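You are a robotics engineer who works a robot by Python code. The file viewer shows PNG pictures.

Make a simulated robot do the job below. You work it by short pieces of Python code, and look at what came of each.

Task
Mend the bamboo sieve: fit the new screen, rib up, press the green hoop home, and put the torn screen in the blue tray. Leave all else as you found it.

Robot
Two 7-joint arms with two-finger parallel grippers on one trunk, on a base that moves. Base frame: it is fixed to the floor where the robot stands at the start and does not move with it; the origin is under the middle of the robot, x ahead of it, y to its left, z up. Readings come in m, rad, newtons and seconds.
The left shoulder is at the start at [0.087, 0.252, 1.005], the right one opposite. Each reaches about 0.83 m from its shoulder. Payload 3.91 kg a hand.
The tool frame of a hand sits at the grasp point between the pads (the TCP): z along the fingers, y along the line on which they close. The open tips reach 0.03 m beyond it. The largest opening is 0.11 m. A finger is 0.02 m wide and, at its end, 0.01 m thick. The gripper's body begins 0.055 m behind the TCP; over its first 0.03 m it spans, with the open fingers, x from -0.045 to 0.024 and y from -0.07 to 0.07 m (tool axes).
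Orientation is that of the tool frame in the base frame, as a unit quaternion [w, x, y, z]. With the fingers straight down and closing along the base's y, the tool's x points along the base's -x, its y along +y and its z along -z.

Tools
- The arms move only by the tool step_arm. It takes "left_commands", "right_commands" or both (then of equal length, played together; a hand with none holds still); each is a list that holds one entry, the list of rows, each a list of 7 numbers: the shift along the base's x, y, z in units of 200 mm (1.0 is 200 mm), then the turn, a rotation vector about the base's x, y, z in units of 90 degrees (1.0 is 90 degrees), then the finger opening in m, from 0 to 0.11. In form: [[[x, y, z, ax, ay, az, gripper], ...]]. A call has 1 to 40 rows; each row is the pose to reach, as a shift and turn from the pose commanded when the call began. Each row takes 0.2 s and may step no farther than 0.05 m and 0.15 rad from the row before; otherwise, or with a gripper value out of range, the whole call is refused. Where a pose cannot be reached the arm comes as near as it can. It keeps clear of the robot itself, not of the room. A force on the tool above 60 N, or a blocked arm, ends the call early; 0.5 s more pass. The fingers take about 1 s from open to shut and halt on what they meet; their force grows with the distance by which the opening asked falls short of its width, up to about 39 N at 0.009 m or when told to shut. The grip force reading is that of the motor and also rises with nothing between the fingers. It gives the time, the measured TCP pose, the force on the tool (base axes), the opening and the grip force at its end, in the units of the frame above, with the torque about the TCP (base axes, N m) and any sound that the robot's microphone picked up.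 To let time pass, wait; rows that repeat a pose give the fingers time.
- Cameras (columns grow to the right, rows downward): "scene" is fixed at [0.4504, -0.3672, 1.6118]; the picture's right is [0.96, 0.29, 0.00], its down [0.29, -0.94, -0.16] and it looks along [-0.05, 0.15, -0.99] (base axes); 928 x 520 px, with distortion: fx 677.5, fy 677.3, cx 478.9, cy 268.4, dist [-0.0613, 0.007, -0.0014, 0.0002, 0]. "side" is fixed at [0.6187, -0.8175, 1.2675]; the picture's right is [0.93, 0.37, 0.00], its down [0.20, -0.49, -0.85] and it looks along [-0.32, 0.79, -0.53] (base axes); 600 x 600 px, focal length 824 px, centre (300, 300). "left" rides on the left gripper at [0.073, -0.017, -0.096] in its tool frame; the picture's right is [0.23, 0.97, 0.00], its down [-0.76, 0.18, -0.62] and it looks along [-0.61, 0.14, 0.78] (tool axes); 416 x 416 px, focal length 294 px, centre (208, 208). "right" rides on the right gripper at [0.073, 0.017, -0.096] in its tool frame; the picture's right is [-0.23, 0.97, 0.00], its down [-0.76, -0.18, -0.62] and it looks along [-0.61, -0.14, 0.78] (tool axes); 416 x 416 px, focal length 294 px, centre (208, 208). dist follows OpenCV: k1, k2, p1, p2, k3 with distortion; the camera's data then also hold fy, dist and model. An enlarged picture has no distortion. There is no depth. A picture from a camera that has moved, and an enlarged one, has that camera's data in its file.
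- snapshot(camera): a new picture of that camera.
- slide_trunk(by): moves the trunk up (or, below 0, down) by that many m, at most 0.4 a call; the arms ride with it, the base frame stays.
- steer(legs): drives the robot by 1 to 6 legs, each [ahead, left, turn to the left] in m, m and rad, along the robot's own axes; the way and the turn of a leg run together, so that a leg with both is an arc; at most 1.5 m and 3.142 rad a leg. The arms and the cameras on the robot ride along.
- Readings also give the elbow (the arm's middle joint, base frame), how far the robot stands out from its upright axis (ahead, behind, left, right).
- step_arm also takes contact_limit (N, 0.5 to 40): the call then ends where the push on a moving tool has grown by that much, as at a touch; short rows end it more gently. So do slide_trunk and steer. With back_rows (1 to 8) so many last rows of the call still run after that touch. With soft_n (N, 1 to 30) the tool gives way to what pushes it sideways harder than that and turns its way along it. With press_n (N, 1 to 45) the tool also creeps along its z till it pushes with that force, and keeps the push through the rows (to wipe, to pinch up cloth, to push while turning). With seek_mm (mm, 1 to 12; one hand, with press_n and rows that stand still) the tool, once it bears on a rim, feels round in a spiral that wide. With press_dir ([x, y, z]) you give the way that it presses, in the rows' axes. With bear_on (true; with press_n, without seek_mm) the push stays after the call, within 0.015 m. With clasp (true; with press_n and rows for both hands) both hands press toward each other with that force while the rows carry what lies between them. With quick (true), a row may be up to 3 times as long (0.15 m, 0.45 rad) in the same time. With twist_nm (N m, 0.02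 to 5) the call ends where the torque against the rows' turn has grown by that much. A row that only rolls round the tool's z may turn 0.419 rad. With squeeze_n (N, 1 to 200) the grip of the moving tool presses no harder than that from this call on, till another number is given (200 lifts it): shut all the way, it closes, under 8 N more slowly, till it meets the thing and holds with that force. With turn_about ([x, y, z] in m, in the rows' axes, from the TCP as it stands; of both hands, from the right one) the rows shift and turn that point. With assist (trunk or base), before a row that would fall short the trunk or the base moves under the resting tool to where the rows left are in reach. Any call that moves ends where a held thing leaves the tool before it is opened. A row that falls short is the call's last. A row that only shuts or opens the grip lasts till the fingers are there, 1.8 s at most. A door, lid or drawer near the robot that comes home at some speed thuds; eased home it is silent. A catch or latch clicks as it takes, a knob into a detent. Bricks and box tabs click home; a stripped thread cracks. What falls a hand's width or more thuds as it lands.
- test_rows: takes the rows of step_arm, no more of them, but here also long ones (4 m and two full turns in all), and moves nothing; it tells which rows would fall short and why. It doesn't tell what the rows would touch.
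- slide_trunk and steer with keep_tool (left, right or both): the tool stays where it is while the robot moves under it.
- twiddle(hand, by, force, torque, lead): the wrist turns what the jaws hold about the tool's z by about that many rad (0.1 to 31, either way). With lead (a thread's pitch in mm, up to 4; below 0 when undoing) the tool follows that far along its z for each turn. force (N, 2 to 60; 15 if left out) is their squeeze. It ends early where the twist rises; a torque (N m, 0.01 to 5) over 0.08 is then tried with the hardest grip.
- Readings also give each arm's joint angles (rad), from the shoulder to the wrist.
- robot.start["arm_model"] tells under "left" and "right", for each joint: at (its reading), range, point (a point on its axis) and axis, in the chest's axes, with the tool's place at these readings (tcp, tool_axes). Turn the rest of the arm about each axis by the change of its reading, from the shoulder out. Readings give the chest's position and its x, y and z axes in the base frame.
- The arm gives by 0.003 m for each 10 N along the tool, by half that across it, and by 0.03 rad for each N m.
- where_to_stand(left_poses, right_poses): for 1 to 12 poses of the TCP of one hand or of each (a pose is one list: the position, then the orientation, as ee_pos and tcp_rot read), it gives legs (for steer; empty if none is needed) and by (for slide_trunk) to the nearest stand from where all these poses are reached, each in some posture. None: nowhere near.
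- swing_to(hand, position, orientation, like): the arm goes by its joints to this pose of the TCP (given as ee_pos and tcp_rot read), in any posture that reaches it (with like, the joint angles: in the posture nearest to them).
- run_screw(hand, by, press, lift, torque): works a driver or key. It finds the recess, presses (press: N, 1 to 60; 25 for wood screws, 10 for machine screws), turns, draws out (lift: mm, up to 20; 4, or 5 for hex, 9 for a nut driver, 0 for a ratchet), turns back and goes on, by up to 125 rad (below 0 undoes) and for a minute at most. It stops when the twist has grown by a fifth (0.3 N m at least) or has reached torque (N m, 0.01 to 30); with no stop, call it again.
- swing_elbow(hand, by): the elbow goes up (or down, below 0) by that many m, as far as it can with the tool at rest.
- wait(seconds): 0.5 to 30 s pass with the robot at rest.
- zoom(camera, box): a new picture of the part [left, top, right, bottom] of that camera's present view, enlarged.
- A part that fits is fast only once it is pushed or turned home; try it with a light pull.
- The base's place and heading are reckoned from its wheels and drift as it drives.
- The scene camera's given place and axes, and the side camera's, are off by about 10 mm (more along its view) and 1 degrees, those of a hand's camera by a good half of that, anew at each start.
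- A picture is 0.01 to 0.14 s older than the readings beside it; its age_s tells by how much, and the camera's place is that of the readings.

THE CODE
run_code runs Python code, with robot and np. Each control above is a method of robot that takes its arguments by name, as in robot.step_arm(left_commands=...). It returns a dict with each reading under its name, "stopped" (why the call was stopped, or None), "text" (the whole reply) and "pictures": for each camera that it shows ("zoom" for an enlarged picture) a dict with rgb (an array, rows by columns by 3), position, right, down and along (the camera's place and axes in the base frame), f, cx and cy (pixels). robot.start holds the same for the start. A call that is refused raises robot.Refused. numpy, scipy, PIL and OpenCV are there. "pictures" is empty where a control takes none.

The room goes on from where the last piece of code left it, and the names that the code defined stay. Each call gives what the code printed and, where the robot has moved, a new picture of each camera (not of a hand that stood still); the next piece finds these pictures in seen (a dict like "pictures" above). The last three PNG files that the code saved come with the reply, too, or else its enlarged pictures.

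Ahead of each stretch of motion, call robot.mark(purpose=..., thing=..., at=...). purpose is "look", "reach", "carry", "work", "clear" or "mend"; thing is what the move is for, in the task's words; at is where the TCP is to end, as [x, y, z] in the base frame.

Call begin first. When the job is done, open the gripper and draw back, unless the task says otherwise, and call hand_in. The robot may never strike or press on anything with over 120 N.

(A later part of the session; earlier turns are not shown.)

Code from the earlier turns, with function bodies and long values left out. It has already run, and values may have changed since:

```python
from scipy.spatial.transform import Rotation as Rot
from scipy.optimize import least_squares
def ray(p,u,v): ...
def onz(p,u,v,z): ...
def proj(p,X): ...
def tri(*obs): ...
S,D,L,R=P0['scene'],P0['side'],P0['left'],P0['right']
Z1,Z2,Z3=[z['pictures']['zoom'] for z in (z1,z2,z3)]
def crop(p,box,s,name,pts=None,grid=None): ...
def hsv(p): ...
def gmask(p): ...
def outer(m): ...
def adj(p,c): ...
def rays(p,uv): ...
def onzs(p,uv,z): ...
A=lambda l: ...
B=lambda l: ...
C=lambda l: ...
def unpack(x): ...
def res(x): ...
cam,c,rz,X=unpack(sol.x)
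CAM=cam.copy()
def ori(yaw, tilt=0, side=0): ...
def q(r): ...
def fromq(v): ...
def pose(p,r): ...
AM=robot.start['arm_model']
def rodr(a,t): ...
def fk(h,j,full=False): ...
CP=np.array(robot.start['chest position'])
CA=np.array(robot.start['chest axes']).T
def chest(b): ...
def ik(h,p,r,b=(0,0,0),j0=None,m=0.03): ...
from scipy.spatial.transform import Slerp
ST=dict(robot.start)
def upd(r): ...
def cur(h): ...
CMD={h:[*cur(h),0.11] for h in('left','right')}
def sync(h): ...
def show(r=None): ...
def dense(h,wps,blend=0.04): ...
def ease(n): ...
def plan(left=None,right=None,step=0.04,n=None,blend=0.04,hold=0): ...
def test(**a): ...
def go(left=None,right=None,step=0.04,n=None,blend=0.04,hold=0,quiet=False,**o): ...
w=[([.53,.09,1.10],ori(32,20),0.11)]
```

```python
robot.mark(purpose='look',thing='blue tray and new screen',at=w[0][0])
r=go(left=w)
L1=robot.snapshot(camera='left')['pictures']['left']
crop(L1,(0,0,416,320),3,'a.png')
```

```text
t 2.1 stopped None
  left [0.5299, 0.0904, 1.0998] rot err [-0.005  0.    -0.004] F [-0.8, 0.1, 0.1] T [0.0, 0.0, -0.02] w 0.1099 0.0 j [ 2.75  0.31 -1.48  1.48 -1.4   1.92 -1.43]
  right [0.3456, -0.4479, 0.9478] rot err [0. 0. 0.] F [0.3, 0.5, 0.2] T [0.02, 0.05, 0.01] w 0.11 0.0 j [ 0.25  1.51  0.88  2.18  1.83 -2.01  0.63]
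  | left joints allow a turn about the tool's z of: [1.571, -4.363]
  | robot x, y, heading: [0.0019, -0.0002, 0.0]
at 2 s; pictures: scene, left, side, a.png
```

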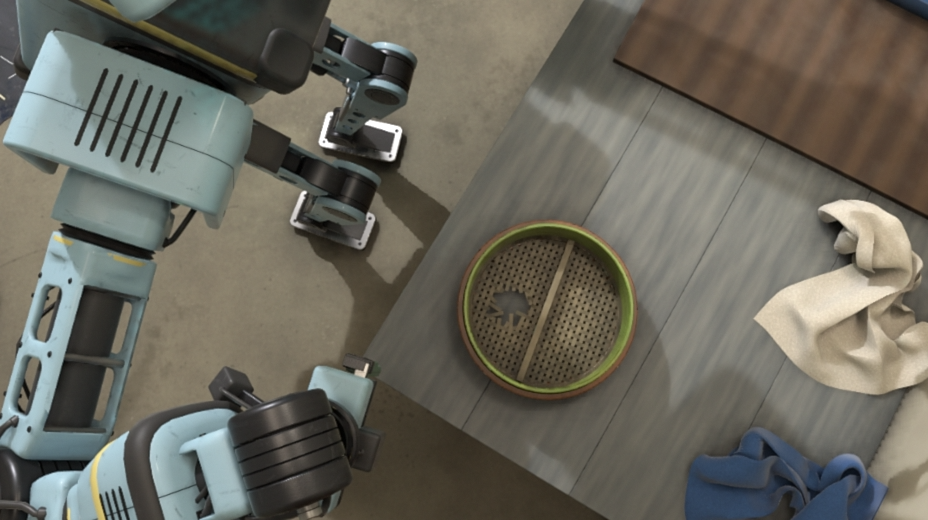

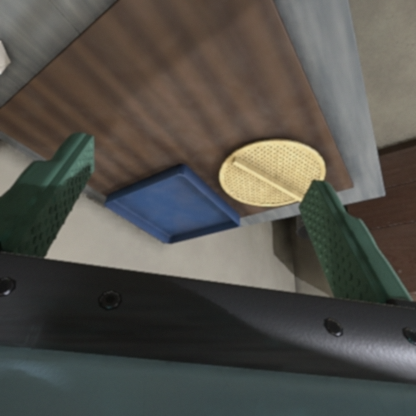

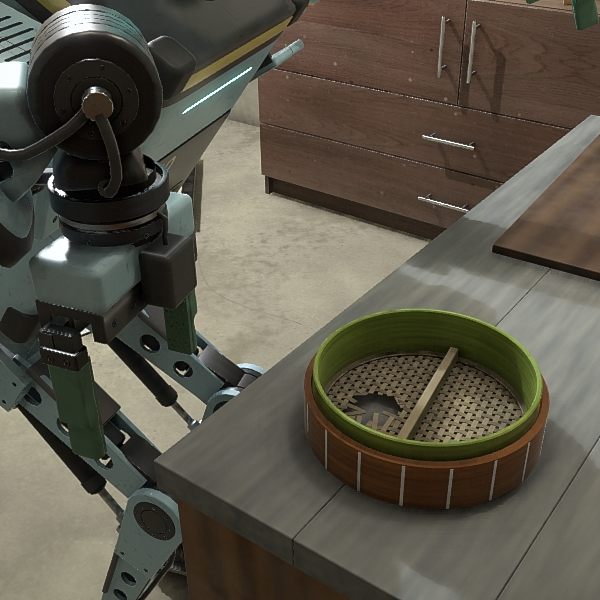

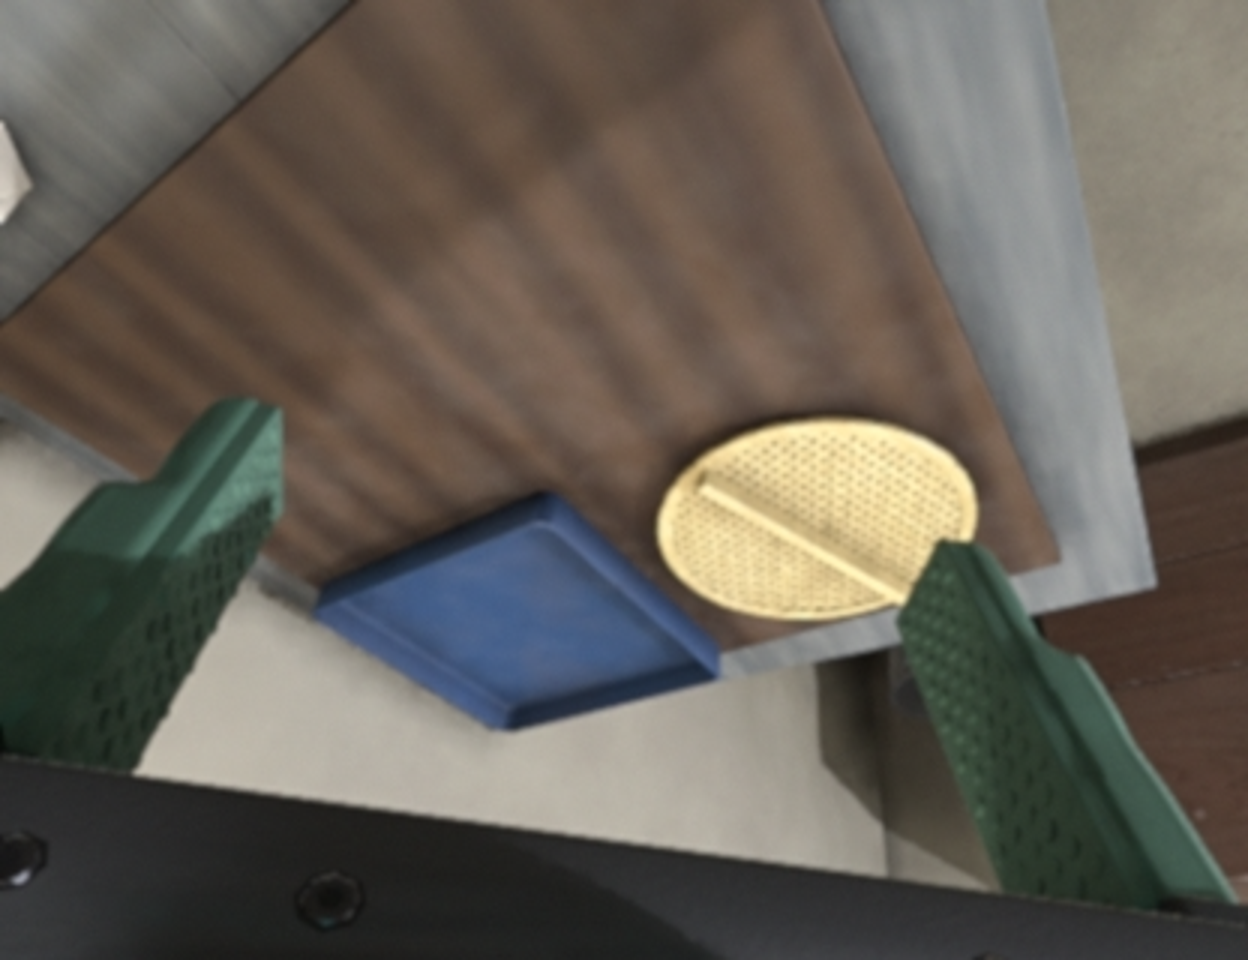

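```python
ZT=robot.zoom(camera='left',box=[95,130,250,285])['pictures']['zoom']
ZN=robot.zoom(camera='left',box=[212,115,332,235])['pictures']['zoom']
ZS=robot.zoom(camera='scene',box=[830,0,928,55])['pictures']['zoom']
crop(ZT,(0,60,416,330),3,'a.png');crop(ZN,(0,60,416,340),3,'b.png');crop(ZS,(0,0,928,520),1,'c.png')
```

```text
at 2 s; pictures: a.png, b.png, c.png
```

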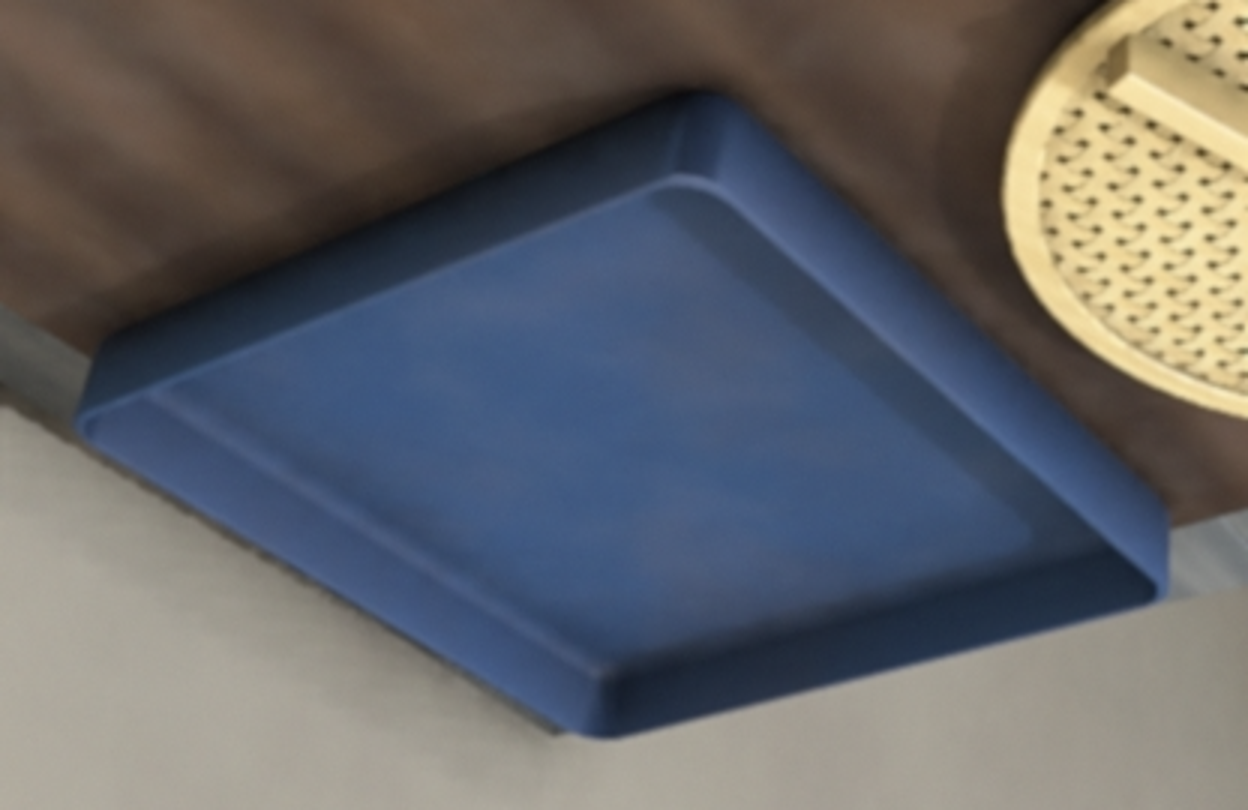

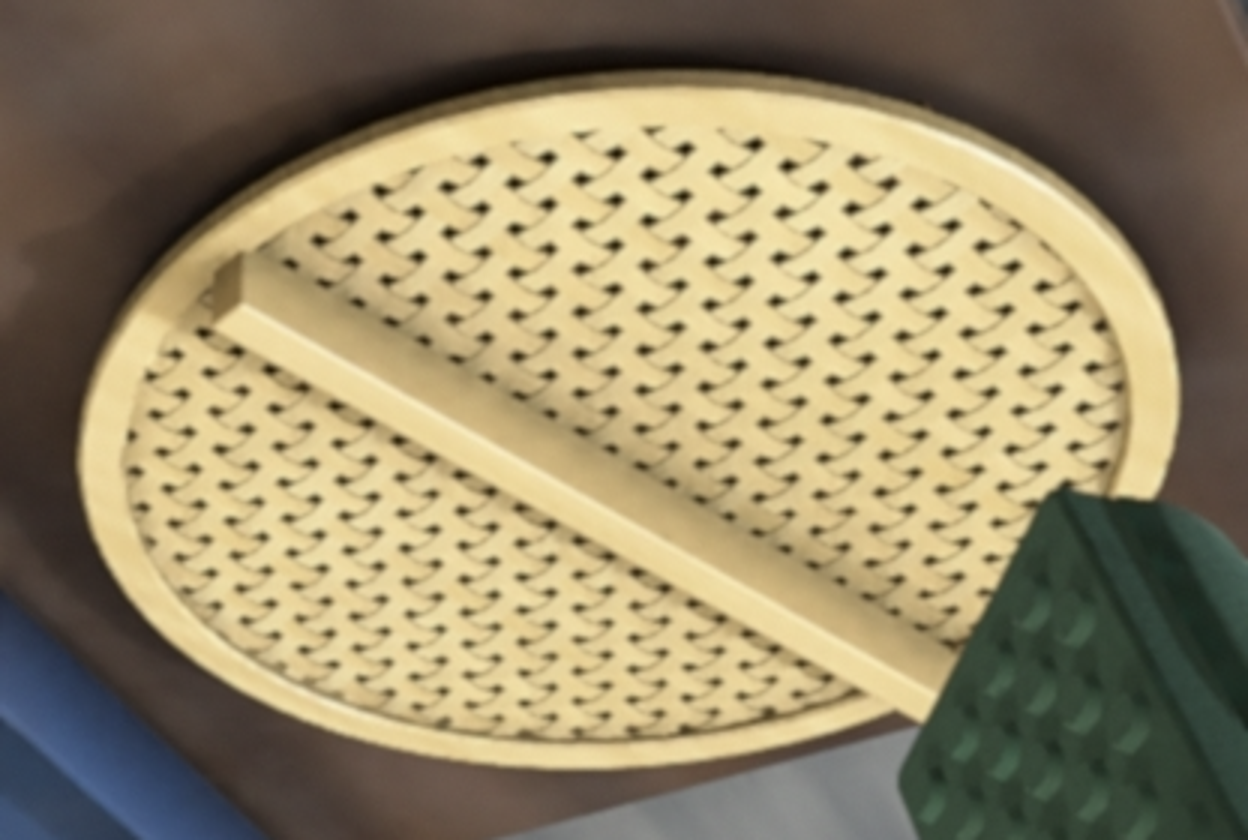

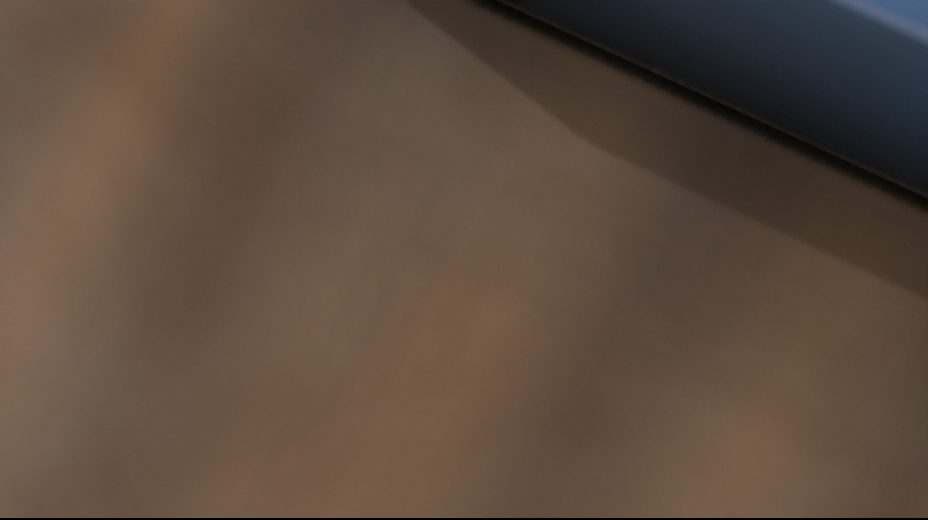

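```python
def camM(p): return np.array([p['right'],p['down'],p['along']]).T
def toloc(p,c): M=camM(p);return np.r_[M.T@c[:3],M.T@c[3:]]
def adjl(p,c): M=camM(p);return adj(p,np.r_[M@c[:3],M@c[3:]])
CL={'scene':toloc(S,CAM[0]),'side':toloc(D,CAM[1]),'left':toloc(L,CAM[2]),'right':toloc(R,CAM[3])}
T3=lambda l:np.array(l)/3+[-.5,59.5]
def fitc(w):
    s=least_squares(lambda x:np.linalg.norm(w[:,:2]-x[:2],axis=1)-x[2],np.r_[w[:,:2].mean(0),.09]);return s.x,np.abs(s.fun).max().round(4)
scr=T3([(78,460),(120,590),(250,698),(420,757),(580,770),(760,750),(880,716),(1160,490),(1181,400),(1145,275),(1000,150),(800,92),(650,85),(450,115),(260,205),(130,320)])
for c_ in (np.zeros(6),CL['left']):
    a=adjl(ZT,c_);b=adjl(ZN,c_);l1=adjl(L1,c_)
    print('bottom',onzs(a,T3([(110,335),(400,212),(680,93),(740,105),(1160,495)]),.807))
    for z in(.829,.835):
        t=onzs(a,T3([(60,422),(695,163),(1178,597),(600,748)]),z);print('top',t,t.mean(0),np.linalg.norm(t-np.roll(t,1,0),axis=1))
    for z in(.811,.816,.822):print(z,fitc(onzs(b,scr,z)),onzs(b,T3([(229,312),(925,705)]),z+.012).ravel())
    print('seam2',onzs(l1,[(238/3-.5,102/3-.5)],.8),'cloth',onzs(l1,[(33/3,186/3)],.82))
print('scene seam2',onzs(adjl(Z3,CL['scene']),[(485,304),(712,414)],.8))
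print('scene tray',onzs(adjl(ZS,CL['scene']),[(500,0),(927,200)],.807),onzs(adjl(ZS,CL['scene']),[(830,0),(927,45)],.835))
print('wall',onzs(adjl(S,CL['scene']),[(905,395),(872,468)],.8),onzs(adjl(ZT,CL['left']),T3([(0,385),(555,725)]),.8))
```

```text
bottom [[1.0178 0.2185 0.807 ]
 [0.9057 0.2402 0.807 ]
 [0.815  0.2576 0.807 ]
 [0.8075 0.2696 0.807 ]
 [0.8449 0.462  0.807 ]]
top [[1.0347 0.2185 0.829 ]
 [0.809  0.2609 0.829 ]
 [0.8539 0.4814 0.829 ]
 [1.0802 0.4436 0.829 ]] [0.9444 0.3511 0.829 ] [0.2297 0.2297 0.225  0.2294]
top [[1.0243 0.215  0.835 ]
 [0.8026 0.2566 0.835 ]
 [0.8468 0.4732 0.835 ]
 [1.069  0.4361 0.835 ]] [0.9356 0.3452 0.835 ] [0.2256 0.2256 0.221  0.2253]
0.811 (array([0.7088, 0.3961, 0.0977]), np.float64(0.0021)) [0.722  0.307  0.823  0.6956 0.4784 0.823 ]
0.816 (array([0.7052, 0.3908, 0.0963]), np.float64(0.0021)) [0.7181 0.3029 0.828  0.6921 0.4718 0.828 ]
0.822 (array([0.7009, 0.3845, 0.0946]), np.float64(0.002)) [0.7133 0.2979 0.834  0.6878 0.4638 0.834 ]
seam2 [[0.7271 0.0217 0.8   ]] cloth [[ 0.8153 -0.0262  0.82  ]]
bottom [[1.007  0.2109 0.807 ]
 [0.8964 0.2333 0.807 ]
 [0.8068 0.2513 0.807 ]
 [0.7994 0.2633 0.807 ]
 [0.838  0.4552 0.807 ]]
top [[1.0234 0.2106 0.829 ]
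 [0.8008 0.2545 0.829 ]
 [0.8472 0.4743 0.829 ]
 [1.0706 0.4342 0.829 ]] [0.9355 0.3434 0.829 ] [0.2286 0.2269 0.2247 0.2269]
top [[1.0131 0.2071 0.835 ]
 [0.7945 0.2503 0.835 ]
 [0.84   0.4661 0.835 ]
 [1.0594 0.4268 0.835 ]] [0.9267 0.3376 0.835 ] [0.2245 0.2229 0.2206 0.2229]
0.811 (array([0.7023, 0.3905, 0.0974]), np.float64(0.0018)) [0.7149 0.3013 0.823  0.6899 0.473  0.823 ]
0.816 (array([0.6987, 0.3853, 0.0961]), np.float64(0.0018)) [0.7109 0.2972 0.828  0.6863 0.4664 0.828 ]
0.822 (array([0.6943, 0.3789, 0.0944]), np.float64(0.0018)) [0.7062 0.2922 0.834  0.682  0.4584 0.834 ]
seam2 [[0.7178 0.017  0.8   ]] cloth [[ 0.8048 -0.031   0.82  ]]
scene seam2 [[ 0.715   0.0166  0.8   ]
 [ 0.8576 -0.0116  0.8   ]]
scene tray [[0.8224 0.2466 0.807 ]
 [0.8879 0.2332 0.807 ]] [[0.8541 0.2385 0.835 ]
 [0.8684 0.2356 0.835 ]]
wall [[ 0.9504 -0.2458  0.8   ]
 [ 0.9294 -0.3403  0.8   ]] [[1.0685 0.2056 0.8   ]
 [1.1223 0.4478 0.8   ]]
at 2 s; pictures: none, as the robot has not moved
```

```python
TILT=-12
def lposes(tl,ty):
    return [('rib',[.506,-.27,.843],ori(85.4,tl)),('ribN',[.505,-.28,.93],ori(85.4,tl)),('new',[.694,.379,.853],ori(98,tl)),('tray',[.928,.338,.843],ori(ty,tl)),('trayU',[.928,.338,.92],ori(ty,tl)),('press',[.51,-.178,.885],ori(85.4,0))]
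for tl in (0,-12,-20):
    print(tl,robot.where_to_stand(left_poses=[pose(p,r) for n,p,r in lposes(tl,170)],right_poses=[pose([.5,-.362,.875],ori(-5)),pose([.5,-.362,.95],ori(-5))])['text'])
for b in [(.15,.04,-.3),(.15,.04,-.4),(.14,.06,-.45),(.13,.04,-.4),(.15,.1,-.5)]:
    print(b,'n',round(b[0]*.978-b[1]*.208,3),'knee n',(np.array([.978,-.208])@(rodr([0,0,1],b[2])[:2,:2]@[.195,.15]+b[:2])).round(3))
    for tl in(0,-12):
        for n,p,r in lposes(tl,170)[:4:3]:
            j,e,er=ik('left',p,r,b,j0=[2.1,.3,-1.4,1.3,-1.6,1.6,-.3]);print('  ',tl,n,j.round(2),round(e,3),round(er,3))
    j,e,er=ik('right',[.5,-.362,.95],ori(-5),b);print('   R',j.round(2),round(e,3),round(er,3))
```

```text
0 legs: None
by: None
-12 legs: None
by: None
-20 legs: [[0.15, 0.15, 0.0], [0.0, 0.0, -0.524]]
by: 0.1
(0.15, 0.04, -0.3) n 0.138 knee n 0.346
   0 rib [ 2.17 -0.34 -1.46  1.2  -1.63  1.67  0.18] 0.0 0.0
   0 tray [ 2.19  0.74 -1.43  0.64 -1.69  1.66  0.02] 0.0 0.0
   -12 rib [ 2.12 -0.21 -1.42  1.41 -1.72  1.52  0.26] 0.0 0.0
   -12 tray [ 2.12  0.93 -1.36  1.01 -1.73  1.48  0.2 ] 0.0 0.0
   R [-0.16  2.18  1.02  2.02  2.01 -1.51  0.71] 0.0 0.0
(0.15, 0.04, -0.4) n 0.138 knee n 0.358
   0 rib [ 2.17 -0.2  -1.46  1.34 -1.62  1.68  0.28] 0.0 0.0
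   0 tray [ 2.16  0.96 -1.4   0.84 -1.68  1.67  0.1 ] 0.0 0.0
   -12 rib [ 2.1  -0.08 -1.41  1.53 -1.73  1.54  0.34] 0.0 0.0
   -12 tray [ 2.1   1.13 -1.34  1.14 -1.72  1.48  0.23] 0.0 0.0
   R [-0.25  2.33  1.09  1.93  2.03 -1.47  0.67] 0.0 0.0
(0.14, 0.06, -0.45) n 0.124 knee n 0.35
   0 rib [ 2.17 -0.18 -1.46  1.28 -1.63  1.68  0.26] 0.0 0.0
   0 tray [ 2.16  1.   -1.4   0.86 -1.68  1.67  0.12] 0.0 0.0
   -12 rib [ 2.11 -0.06 -1.41  1.48 -1.73  1.53  0.32] 0.0 0.0
   -12 tray [ 2.1   1.16 -1.34  1.15 -1.72  1.48  0.25] 0.0 0.0
   R [-0.3   2.4   1.11  1.81  2.03 -1.48  0.58] 0.0 0.0
(0.13, 0.04, -0.4) n 0.119 knee n 0.339
   0 rib [ 2.17 -0.18 -1.46  1.3  -1.62  1.68  0.23] 0.0 0.0
   0 tray [ 2.19  0.85 -1.42  0.61 -1.69  1.66 -0.02] 0.0 0.0
   -12 rib [ 2.11 -0.06 -1.41  1.49 -1.73  1.53  0.29] 0.0 0.0
   -12 tray [ 2.12  1.05 -1.35  1.   -1.72  1.48  0.16] 0.0 0.0
   R [-0.28  2.38  1.1   1.85  2.03 -1.47  0.64] 0.0 0.0
(0.15, 0.1, -0.5) n 0.126 knee n 0.356
   0 rib [ 2.18 -0.25 -1.46  1.13 -1.63  1.67  0.23] 0.0 0.0
   0 tray [ 2.14  1.1  -1.38  1.05 -1.66  1.68  0.27] 0.0 0.0
   -12 rib [ 2.12 -0.12 -1.42  1.36 -1.74  1.52  0.31] 0.0 0.0
   -12 tray [ 2.08  1.23 -1.34  1.3  -1.72  1.49  0.38] 0.0 0.0
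   R [-0.33  2.41  1.11  1.73  2.01 -1.5   0.46] 0.0 0.0
at 2 s; pictures: scene, side
```

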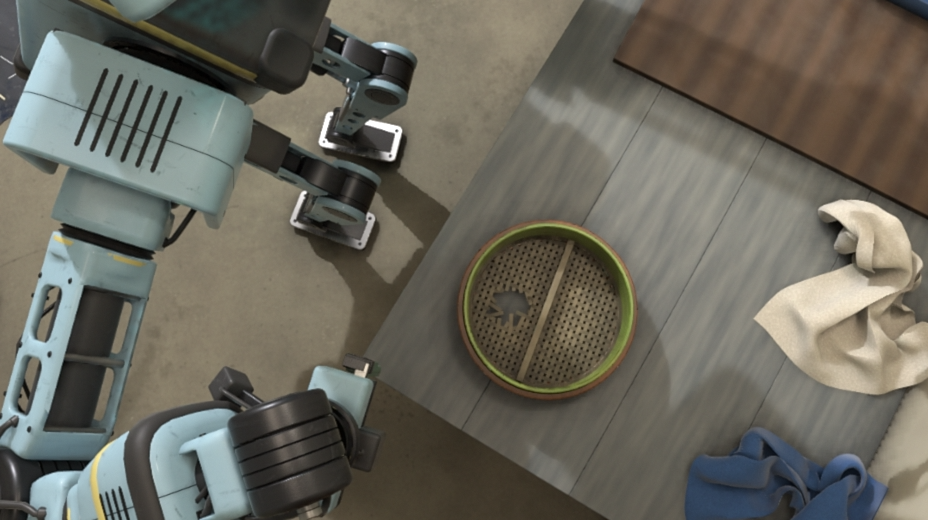

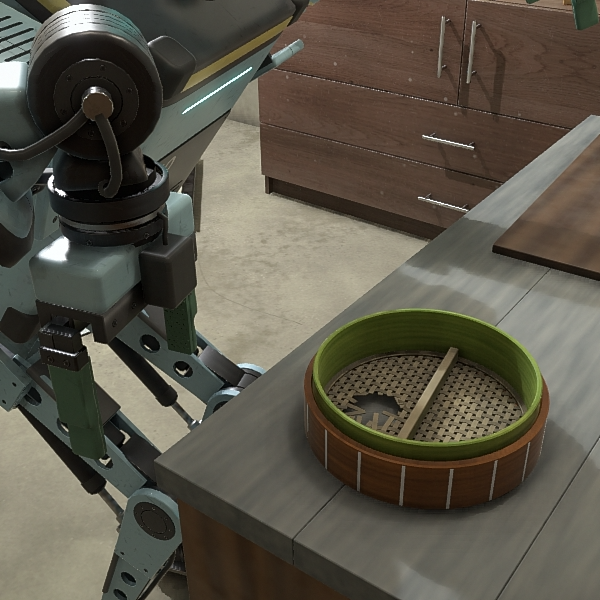

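```python
def eq(b,p,r):
    Rz=Rot.from_euler('z',-b[2]);return Rz.apply(np.array(p)-[b[0],b[1],0])+[.0019,0,0],Rz*r
def tlong(b=None,**hs):
    kw={}
    for h,ws in hs.items():
        rows=[]
        for p,r in ws:
            if b is not None:p,r=eq(b,p,r)
            rows.append([*map(float,(np.array(p)-CMD[h][0])/.2),*map(float,(r*CMD[h][1].inv()).as_rotvec()/(np.pi/2)),.03])
        kw[h+'_commands']=[rows]
    print(robot.test_rows(**kw)['text'])
b=(.14,.04,-.38)
for tl in(0,-10):
    tlong(b,left=[([.506,-.27,.95],ori(85,tl)),([.506,-.27,.84],ori(85,tl)),([.506,-.27,.93],ori(85,tl)),([.75,.05,.95],ori(110,tl)),([.928,.338,.92],ori(130,tl)),([.928,.338,.84],ori(130,tl)),([.928,.338,.92],ori(130,tl)),([.694,.379,.95],ori(98,tl)),([.694,.379,.85],ori(98,tl)),([.694,.379,.93],ori(98,tl)),([.506,-.27,.93],ori(85,tl)),([.506,-.27,.84],ori(85,tl))])
tlong(b,right=[([.5,-.362,.95],ori(-5)),([.5,-.362,.875],ori(-5)),([.5,-.362,.95],ori(-5)),([.37,-.56,.95],ori(-5))])
tlong(b,right=[([.5,-.362,.95],ori(-5)),([.5,-.362,.875],ori(-5))],left=[([.51,-.178,.97],ori(85,0)),([.51,-.178,.885],ori(85,0))])
tlong(b,right=[([.5,-.362,.95],ori(-5)),([.5,-.362,.875],ori(-5))],left=[([.51,-.2,.97],ori(85,-20)),([.51,-.26,.855],ori(85,-20))])
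```

```text
left hand would fall short: row 1, 2, 3, 11 (row 1: the arm would meet the robot's body; short by 0.032 m and 0.157 rad; another posture of the arm reaches the last pose; with assist the robot looks for a place from which the rows are in reach)
every row is in reach
every row is in reach
every row is in reach
every row is in reach
at 2 s; pictures: scene, side
```

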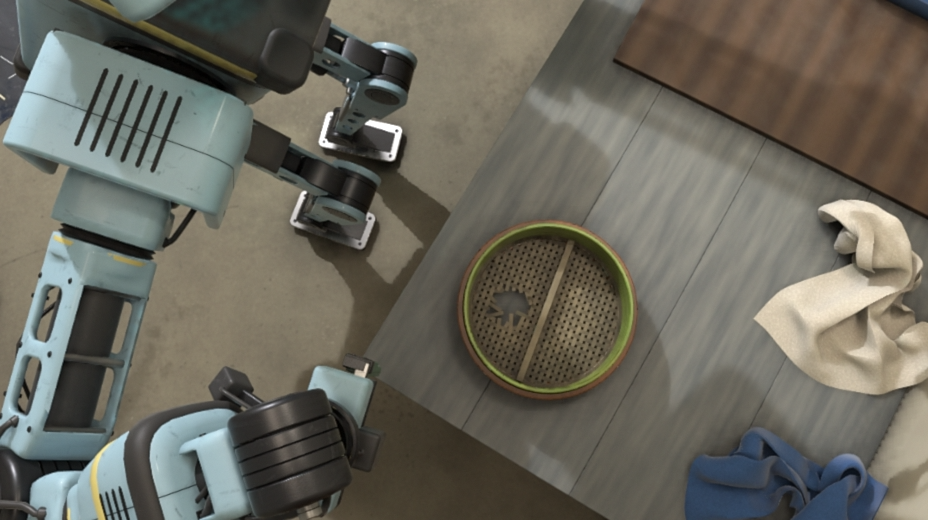

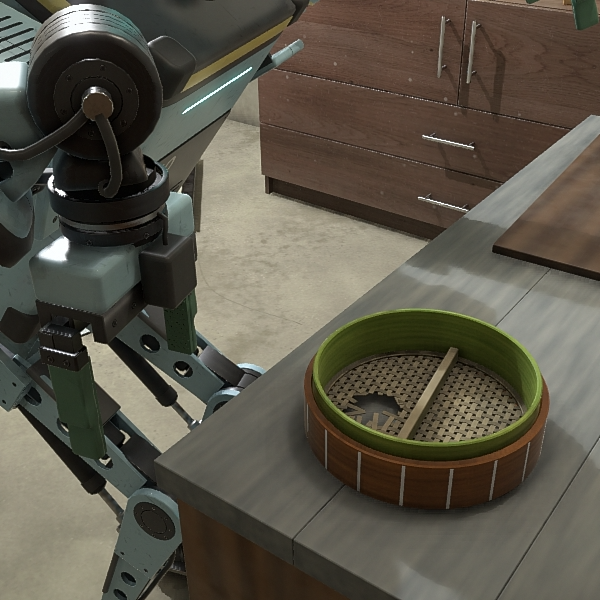

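```python
for b in [(.13,.02,-.42),(.125,.03,-.47),(.115,.03,-.52),(.125,.0,-.45)]:
  print(b,'knee n',(np.array([.978,-.208])@(rodr([0,0,1],b[2])[:2,:2]@[.195,.15]+b[:2])).round(3))
  for tl in(0,-6):
    tlong(b,left=[([.506,-.27,.95],ori(85,tl)),([.506,-.27,.84],ori(85,tl)),([.506,-.27,.93],ori(85,tl)),([.75,.05,.95],ori(110,tl)),([.928,.338,.92],ori(130,tl)),([.928,.338,.84],ori(130,tl)),([.928,.338,.92],ori(130,tl)),([.694,.379,.95],ori(98,tl)),([.694,.379,.85],ori(98,tl)),([.694,.379,.93],ori(98,tl)),([.506,-.27,.93],ori(85,tl)),([.506,-.27,.84],ori(85,tl))])
  tlong(b,right=[([.5,-.362,.95],ori(-5)),([.5,-.362,.875],ori(-5)),([.5,-.362,.95],ori(-5)),([.37,-.56,.95],ori(-5))])
```

```text
(0.13, 0.02, -0.42) knee n 0.345
every row is in reach
every row is in reach
every row is in reach
(0.125, 0.03, -0.47) knee n 0.343
every row is in reach
every row is in reach
every row is in reach
(0.115, 0.03, -0.52) knee n 0.338
every row is in reach
every row is in reach
right hand would fall short: row 3 (row 3: joint 2 at its end (1 is at the shoulder); short by 0.007 m and 0.0 rad; another posture of the arm reaches the last pose; with assist the robot looks for a place from which the rows are in reach)
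(0.125, 0.0, -0.45) knee n 0.347
every row is in reach
every row is in reach
every row is in reach
at 2 s; pictures: scene, side
```

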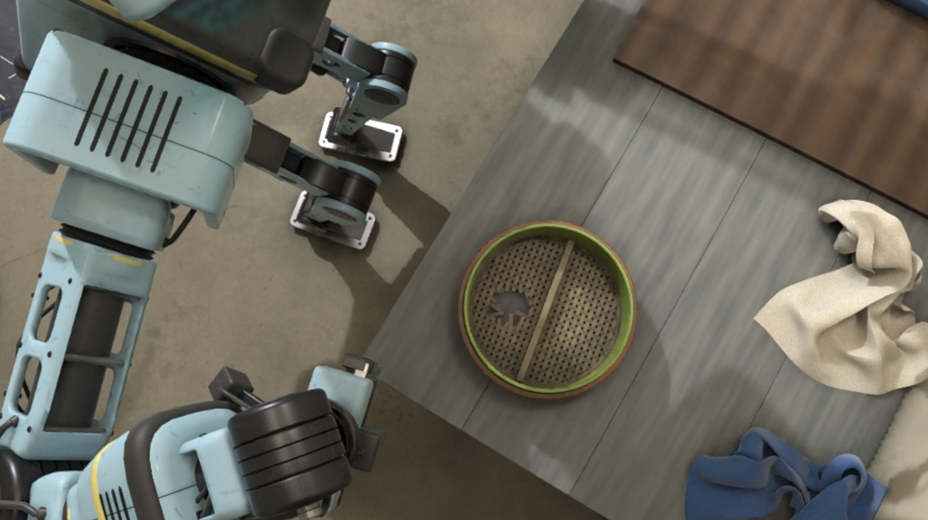

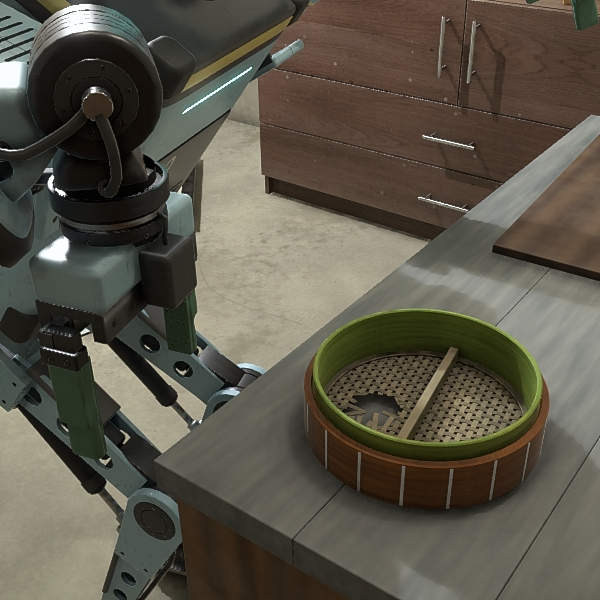

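```python
th=-.44;V=np.array([[np.sin(th),-(1-np.cos(th))],[1-np.cos(th),np.sin(th)]])/th
al=np.linalg.solve(V,[.126,.025]);print(al)
robot.mark(purpose='reach',thing='bamboo sieve',at=[float(a) for a in rodr([0,0,1],th)@cur('right')[0]+[.126,.025,0]])
r=upd(robot.steer(legs=[[float(al[0]),float(al[1]),th]]))
sync('left');sync('right');print(r['text'])
```

```text
[0.1185 0.0523]
t: 4.1
left_ee_pos: [0.6443, -0.1166, 1.0988]
left_tcp_rot: [0.171, -0.057, 0.984, 0.009]
left_ft_force: [0.5, 0.1, -0.1]
left_wrist_torque: [0.02, 0.02, 0.02]
left_width: 0.1099
left_finger_force: 0.0
left_joint angles: [2.749, 0.312, -1.485, 1.48, -1.405, 1.918, -1.433]
left_elbow: [0.593, 0.1692, 1.1785]
right_ee_pos: [0.25, -0.5251, 0.9482]
right_tcp_rot: [0.001, 0.218, 0.976, 0.001]
right_ft_force: [-0.8, 0.2, -0.7]
right_wrist_torque: [-0.03, 0.03, -0.02]
right_width: 0.11
right_finger_force: 0.1
right_joint angles: [0.246, 1.511, 0.878, 2.178, 1.827, -2.012, 0.63]
right_elbow: [-0.025, -0.5468, 0.9972]
trunk travel left (down, up): [-0.263, 0.252]
robot x, y, heading: [0.1301, 0.026, -0.433]
stands out: [0.58, 0.32, 0.393, 0.653]
chest position: [0.1901, -0.0043, 1.0143]
chest axes: [[0.7369, -0.3448, -0.5815], [0.4237, 0.9058, -0.0001], [0.5268, -0.2463, 0.8135]]
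at 4 s; pictures: scene, right, left, side
```

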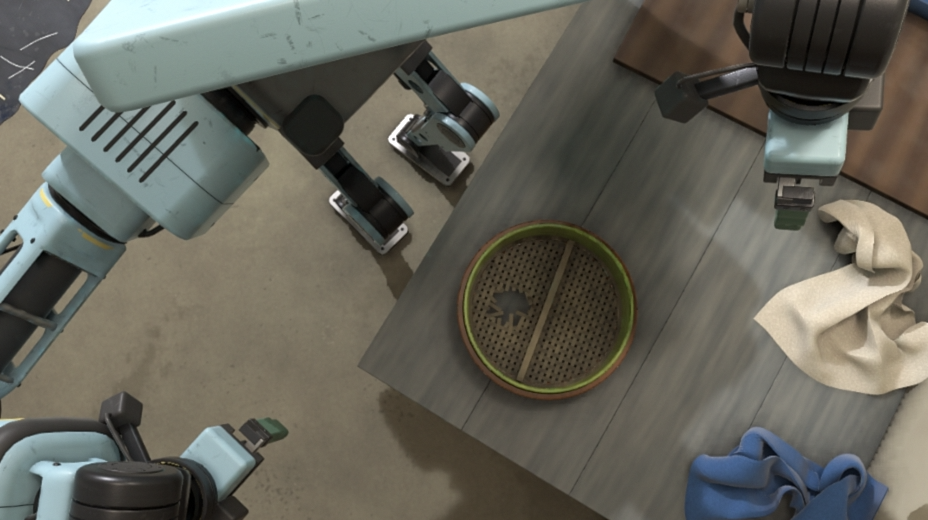

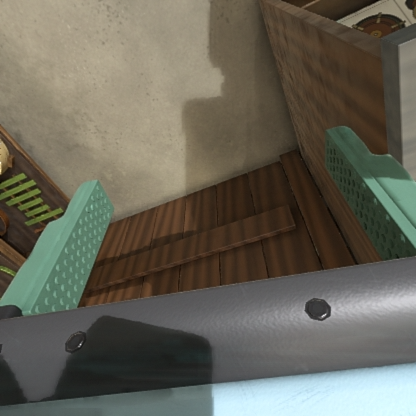

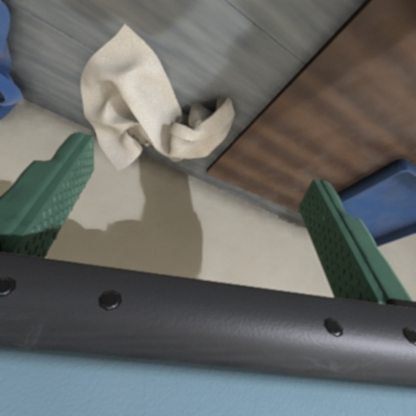

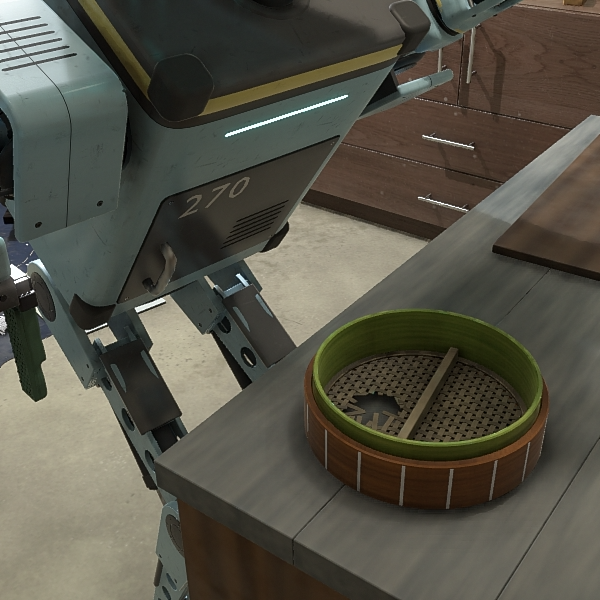

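```python
P2=dict(seen)
Z2L=robot.zoom(camera='left',box=[180,100,416,336])['pictures']['zoom']
Z2T=robot.zoom(camera='left',box=[326,150,416,240])['pictures']['zoom']
Z2S=robot.zoom(camera='scene',box=[740,170,865,240])['pictures']['zoom'];LP2=cur('left')
C0=np.array([.5061,-.2701]);YR=-4.6
u=np.array([np.sin(np.radians(YR)),-np.cos(np.radians(YR))])
G=C0+.0922*u
wr=[([*G,.915],ori(YR),.04)];wl=[([.63,-.09,1.08],ori(46,18),.11)]
if 'every' in test(left=wl,right=wr):
    robot.mark(purpose='reach',thing='green hoop',at=[*map(float,G),.875])
    r=go(left=wl,right=wr)
```

```text
10 rows: every row is in reach
t 6.7 stopped None
  left [0.6304, -0.0899, 1.0804] rot err [ 0.002 -0.001  0.   ] F [0.7, -0.1, -0.7] T [-0.01, 0.01, 0.01] w 0.1099 0.0 j [ 2.78  0.3  -1.6   1.47 -1.24  2.01 -0.75]
  right [0.4953, -0.3623, 0.9146] rot err [-0.006 -0.002 -0.002] F [-0.6, -0.5, 0.8] T [0.01, -0.03, 0.01] w 0.039 0.0 j [-0.3   2.48  1.04  1.87  2.02 -1.35  0.66]
  | left joints allow a turn about the tool's z of: [2.094, -3.84]
  | right joints allow a turn about the tool's z of: [2.443, -3.665]
  | robot x, y, heading: [0.1304, 0.026, -0.433]
at 7 s; pictures: scene, right, left, side, 049_zoom.png, 050_zoom.png, 051_zoom.png
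```

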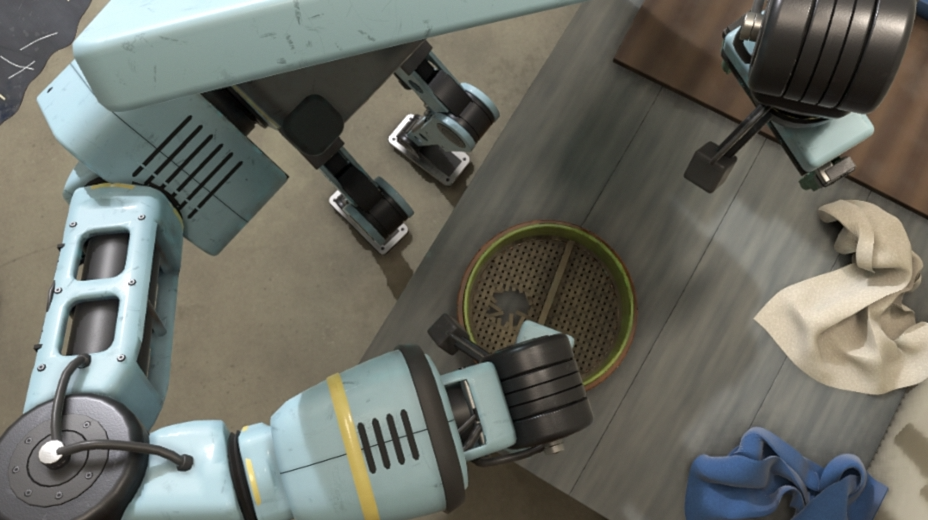

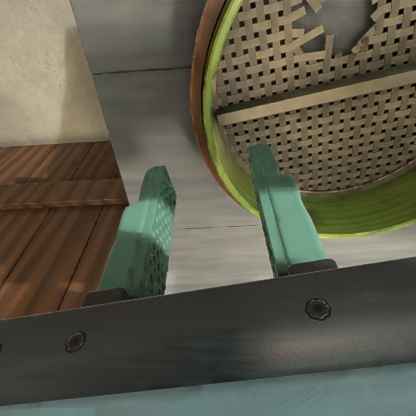

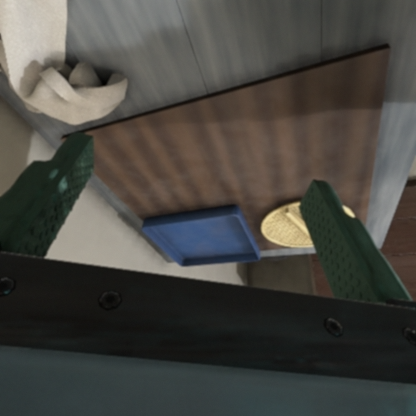

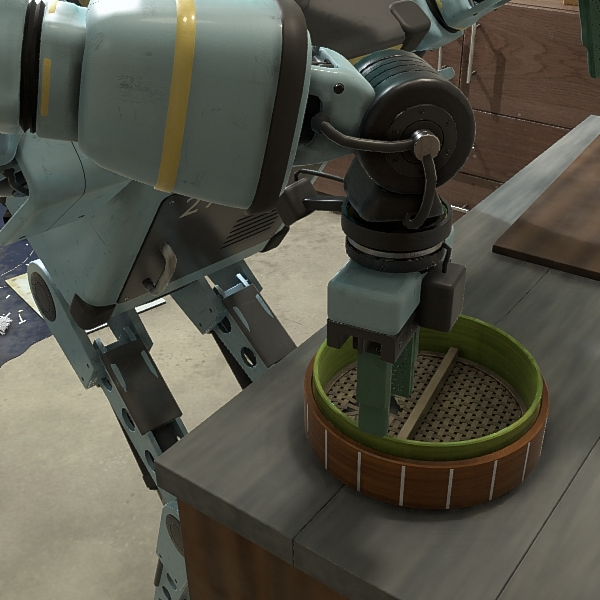

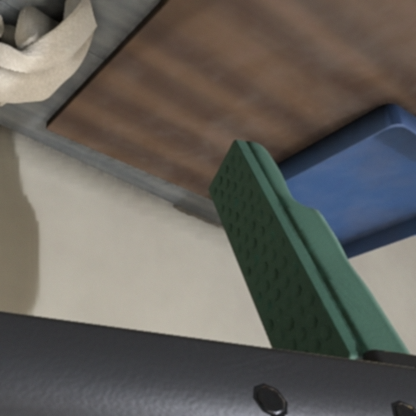

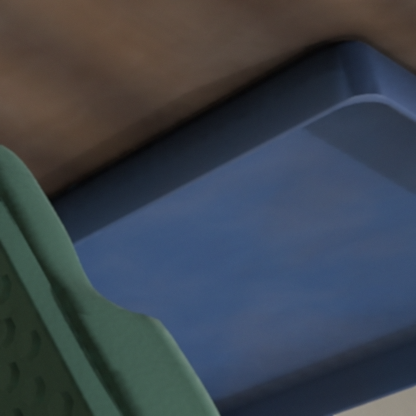

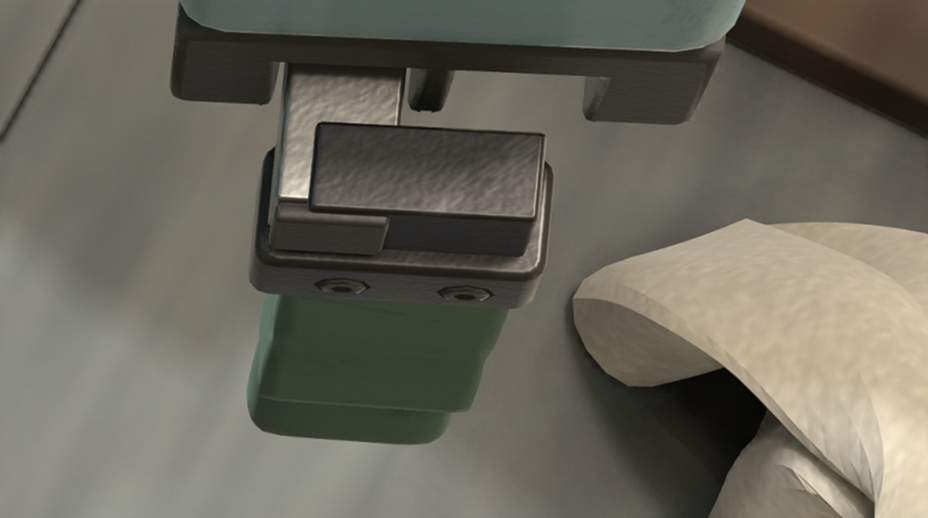

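```python
P3=dict(seen);RP3=cur('right');LP3=cur('left')
Z3T=robot.zoom(camera='left',box=[135,170,275,310])['pictures']['zoom']
Z3B=robot.zoom(camera='left',box=[306,10,406,110])['pictures']['zoom']
Z3C=robot.zoom(camera='left',box=[50,40,220,210])['pictures']['zoom']
Z3R=robot.zoom(camera='right',box=[130,80,300,250])['pictures']['zoom']
Z3D=robot.zoom(camera='side',box=[335,350,455,470])['pictures']['zoom']
def circle(c,r,z,n=120): t=np.linspace(0,2*np.pi,n,endpoint=False);return np.c_[c[0]+r*np.cos(t),c[1]+r*np.sin(t),np.full(n,z)]
def tips(ps,w): return np.array([ps[0]+ps[1].apply([x,y*w/2,.03]) for x in(-.01,.01) for y in(-1,1)])
M=np.r_[circle(C0,.0943,.8566),circle(C0,.0901,.857),circle(C0,.1022,.8416),tips(RP3,.039),[[.496,-.3571,.8232],[.5029,-.3569,.8232]]]
crop(P3['right'],(110,0,416,270),4,'a.png',proj(adjl(P3['right'],CL['right']),M))
crop(Z3R,(0,0,416,416),2,'b.png',proj(Z3R,M))
crop(Z3D,(0,0,600,600),2,'c.png',proj(adjl(Z3D,CL['side']),M))
```

```text
at 7 s; pictures: a.png, b.png, c.png
```

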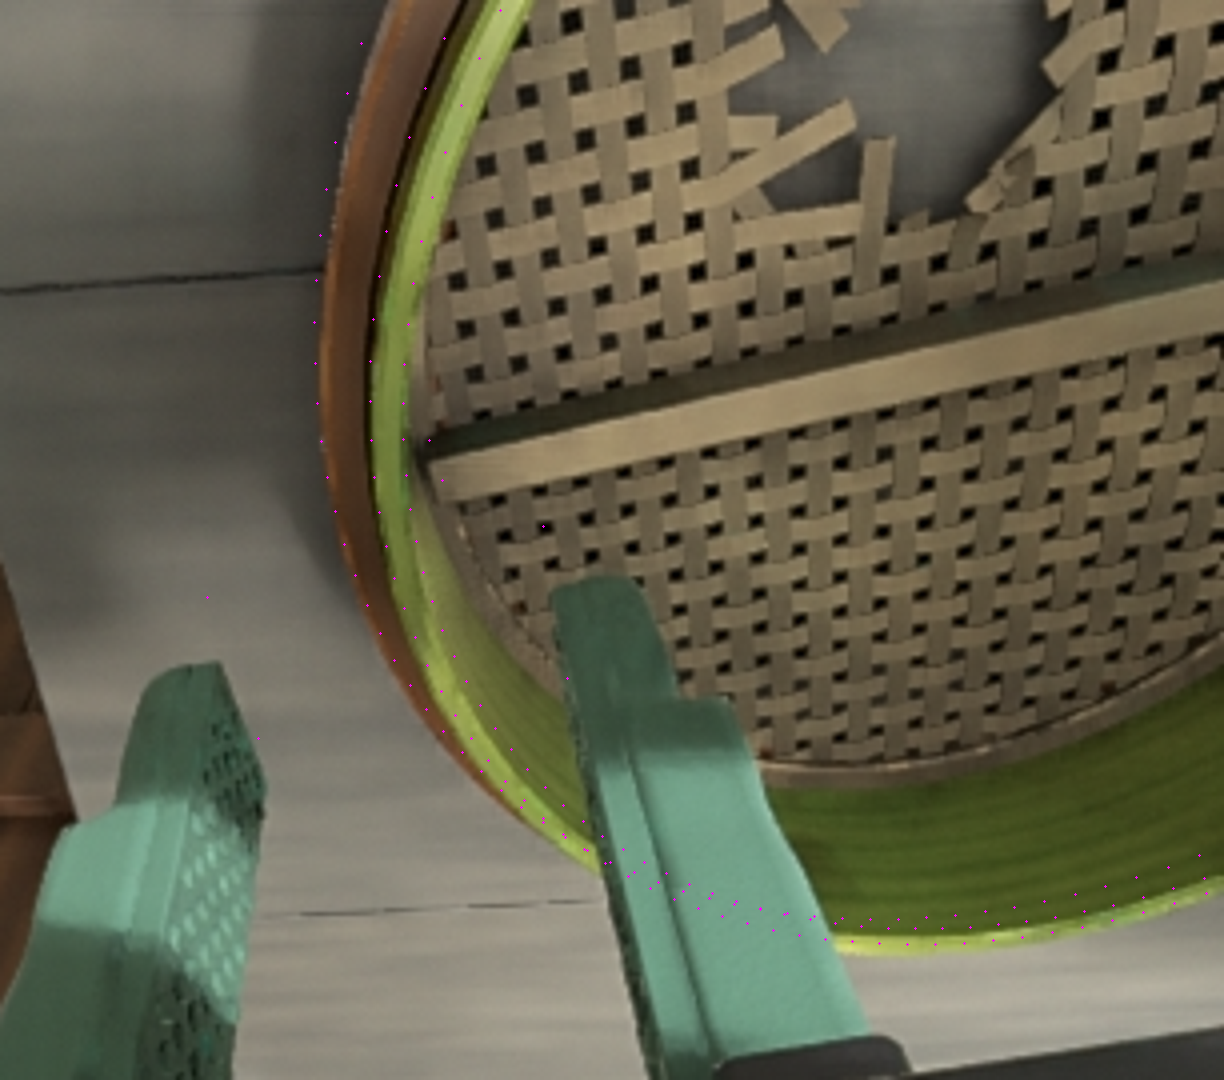

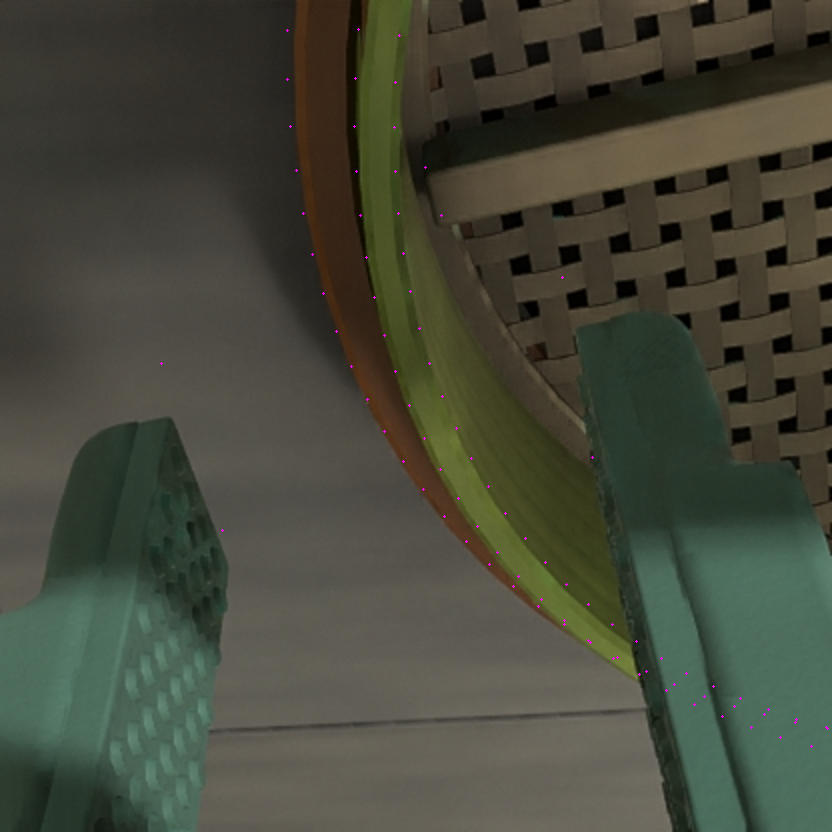

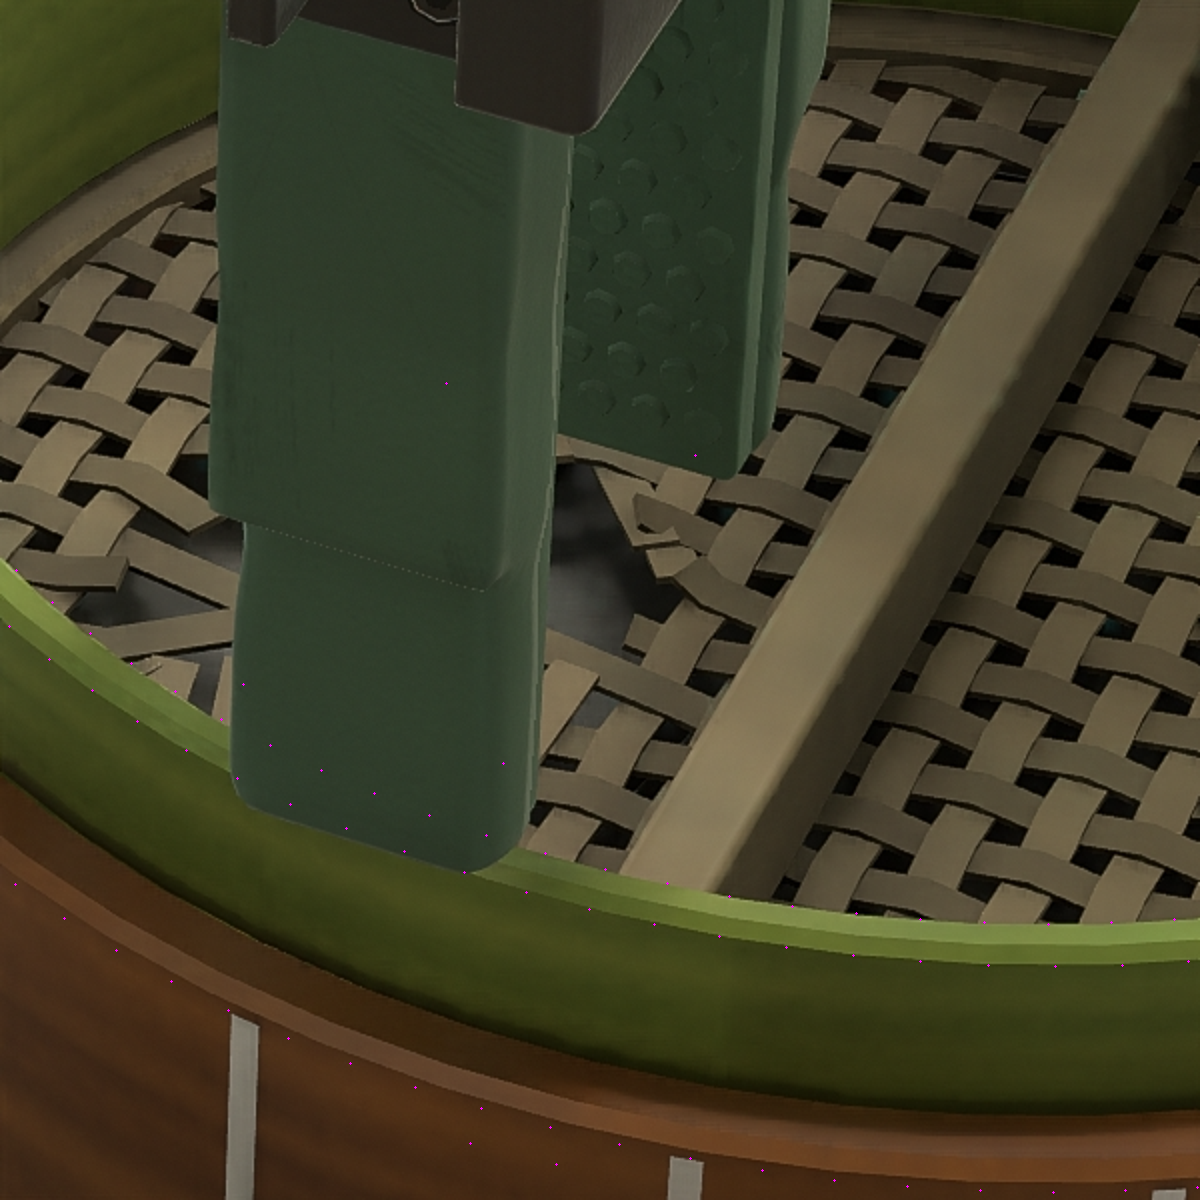

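```python
crop(Z3T,(0,70,416,320),3,'a.png');crop(Z3B,(0,0,416,416),2,'b.png');crop(Z3C,(0,0,416,416),2,'c.png')
```

```text
at 7 s; pictures: a.png, b.png, c.png
```

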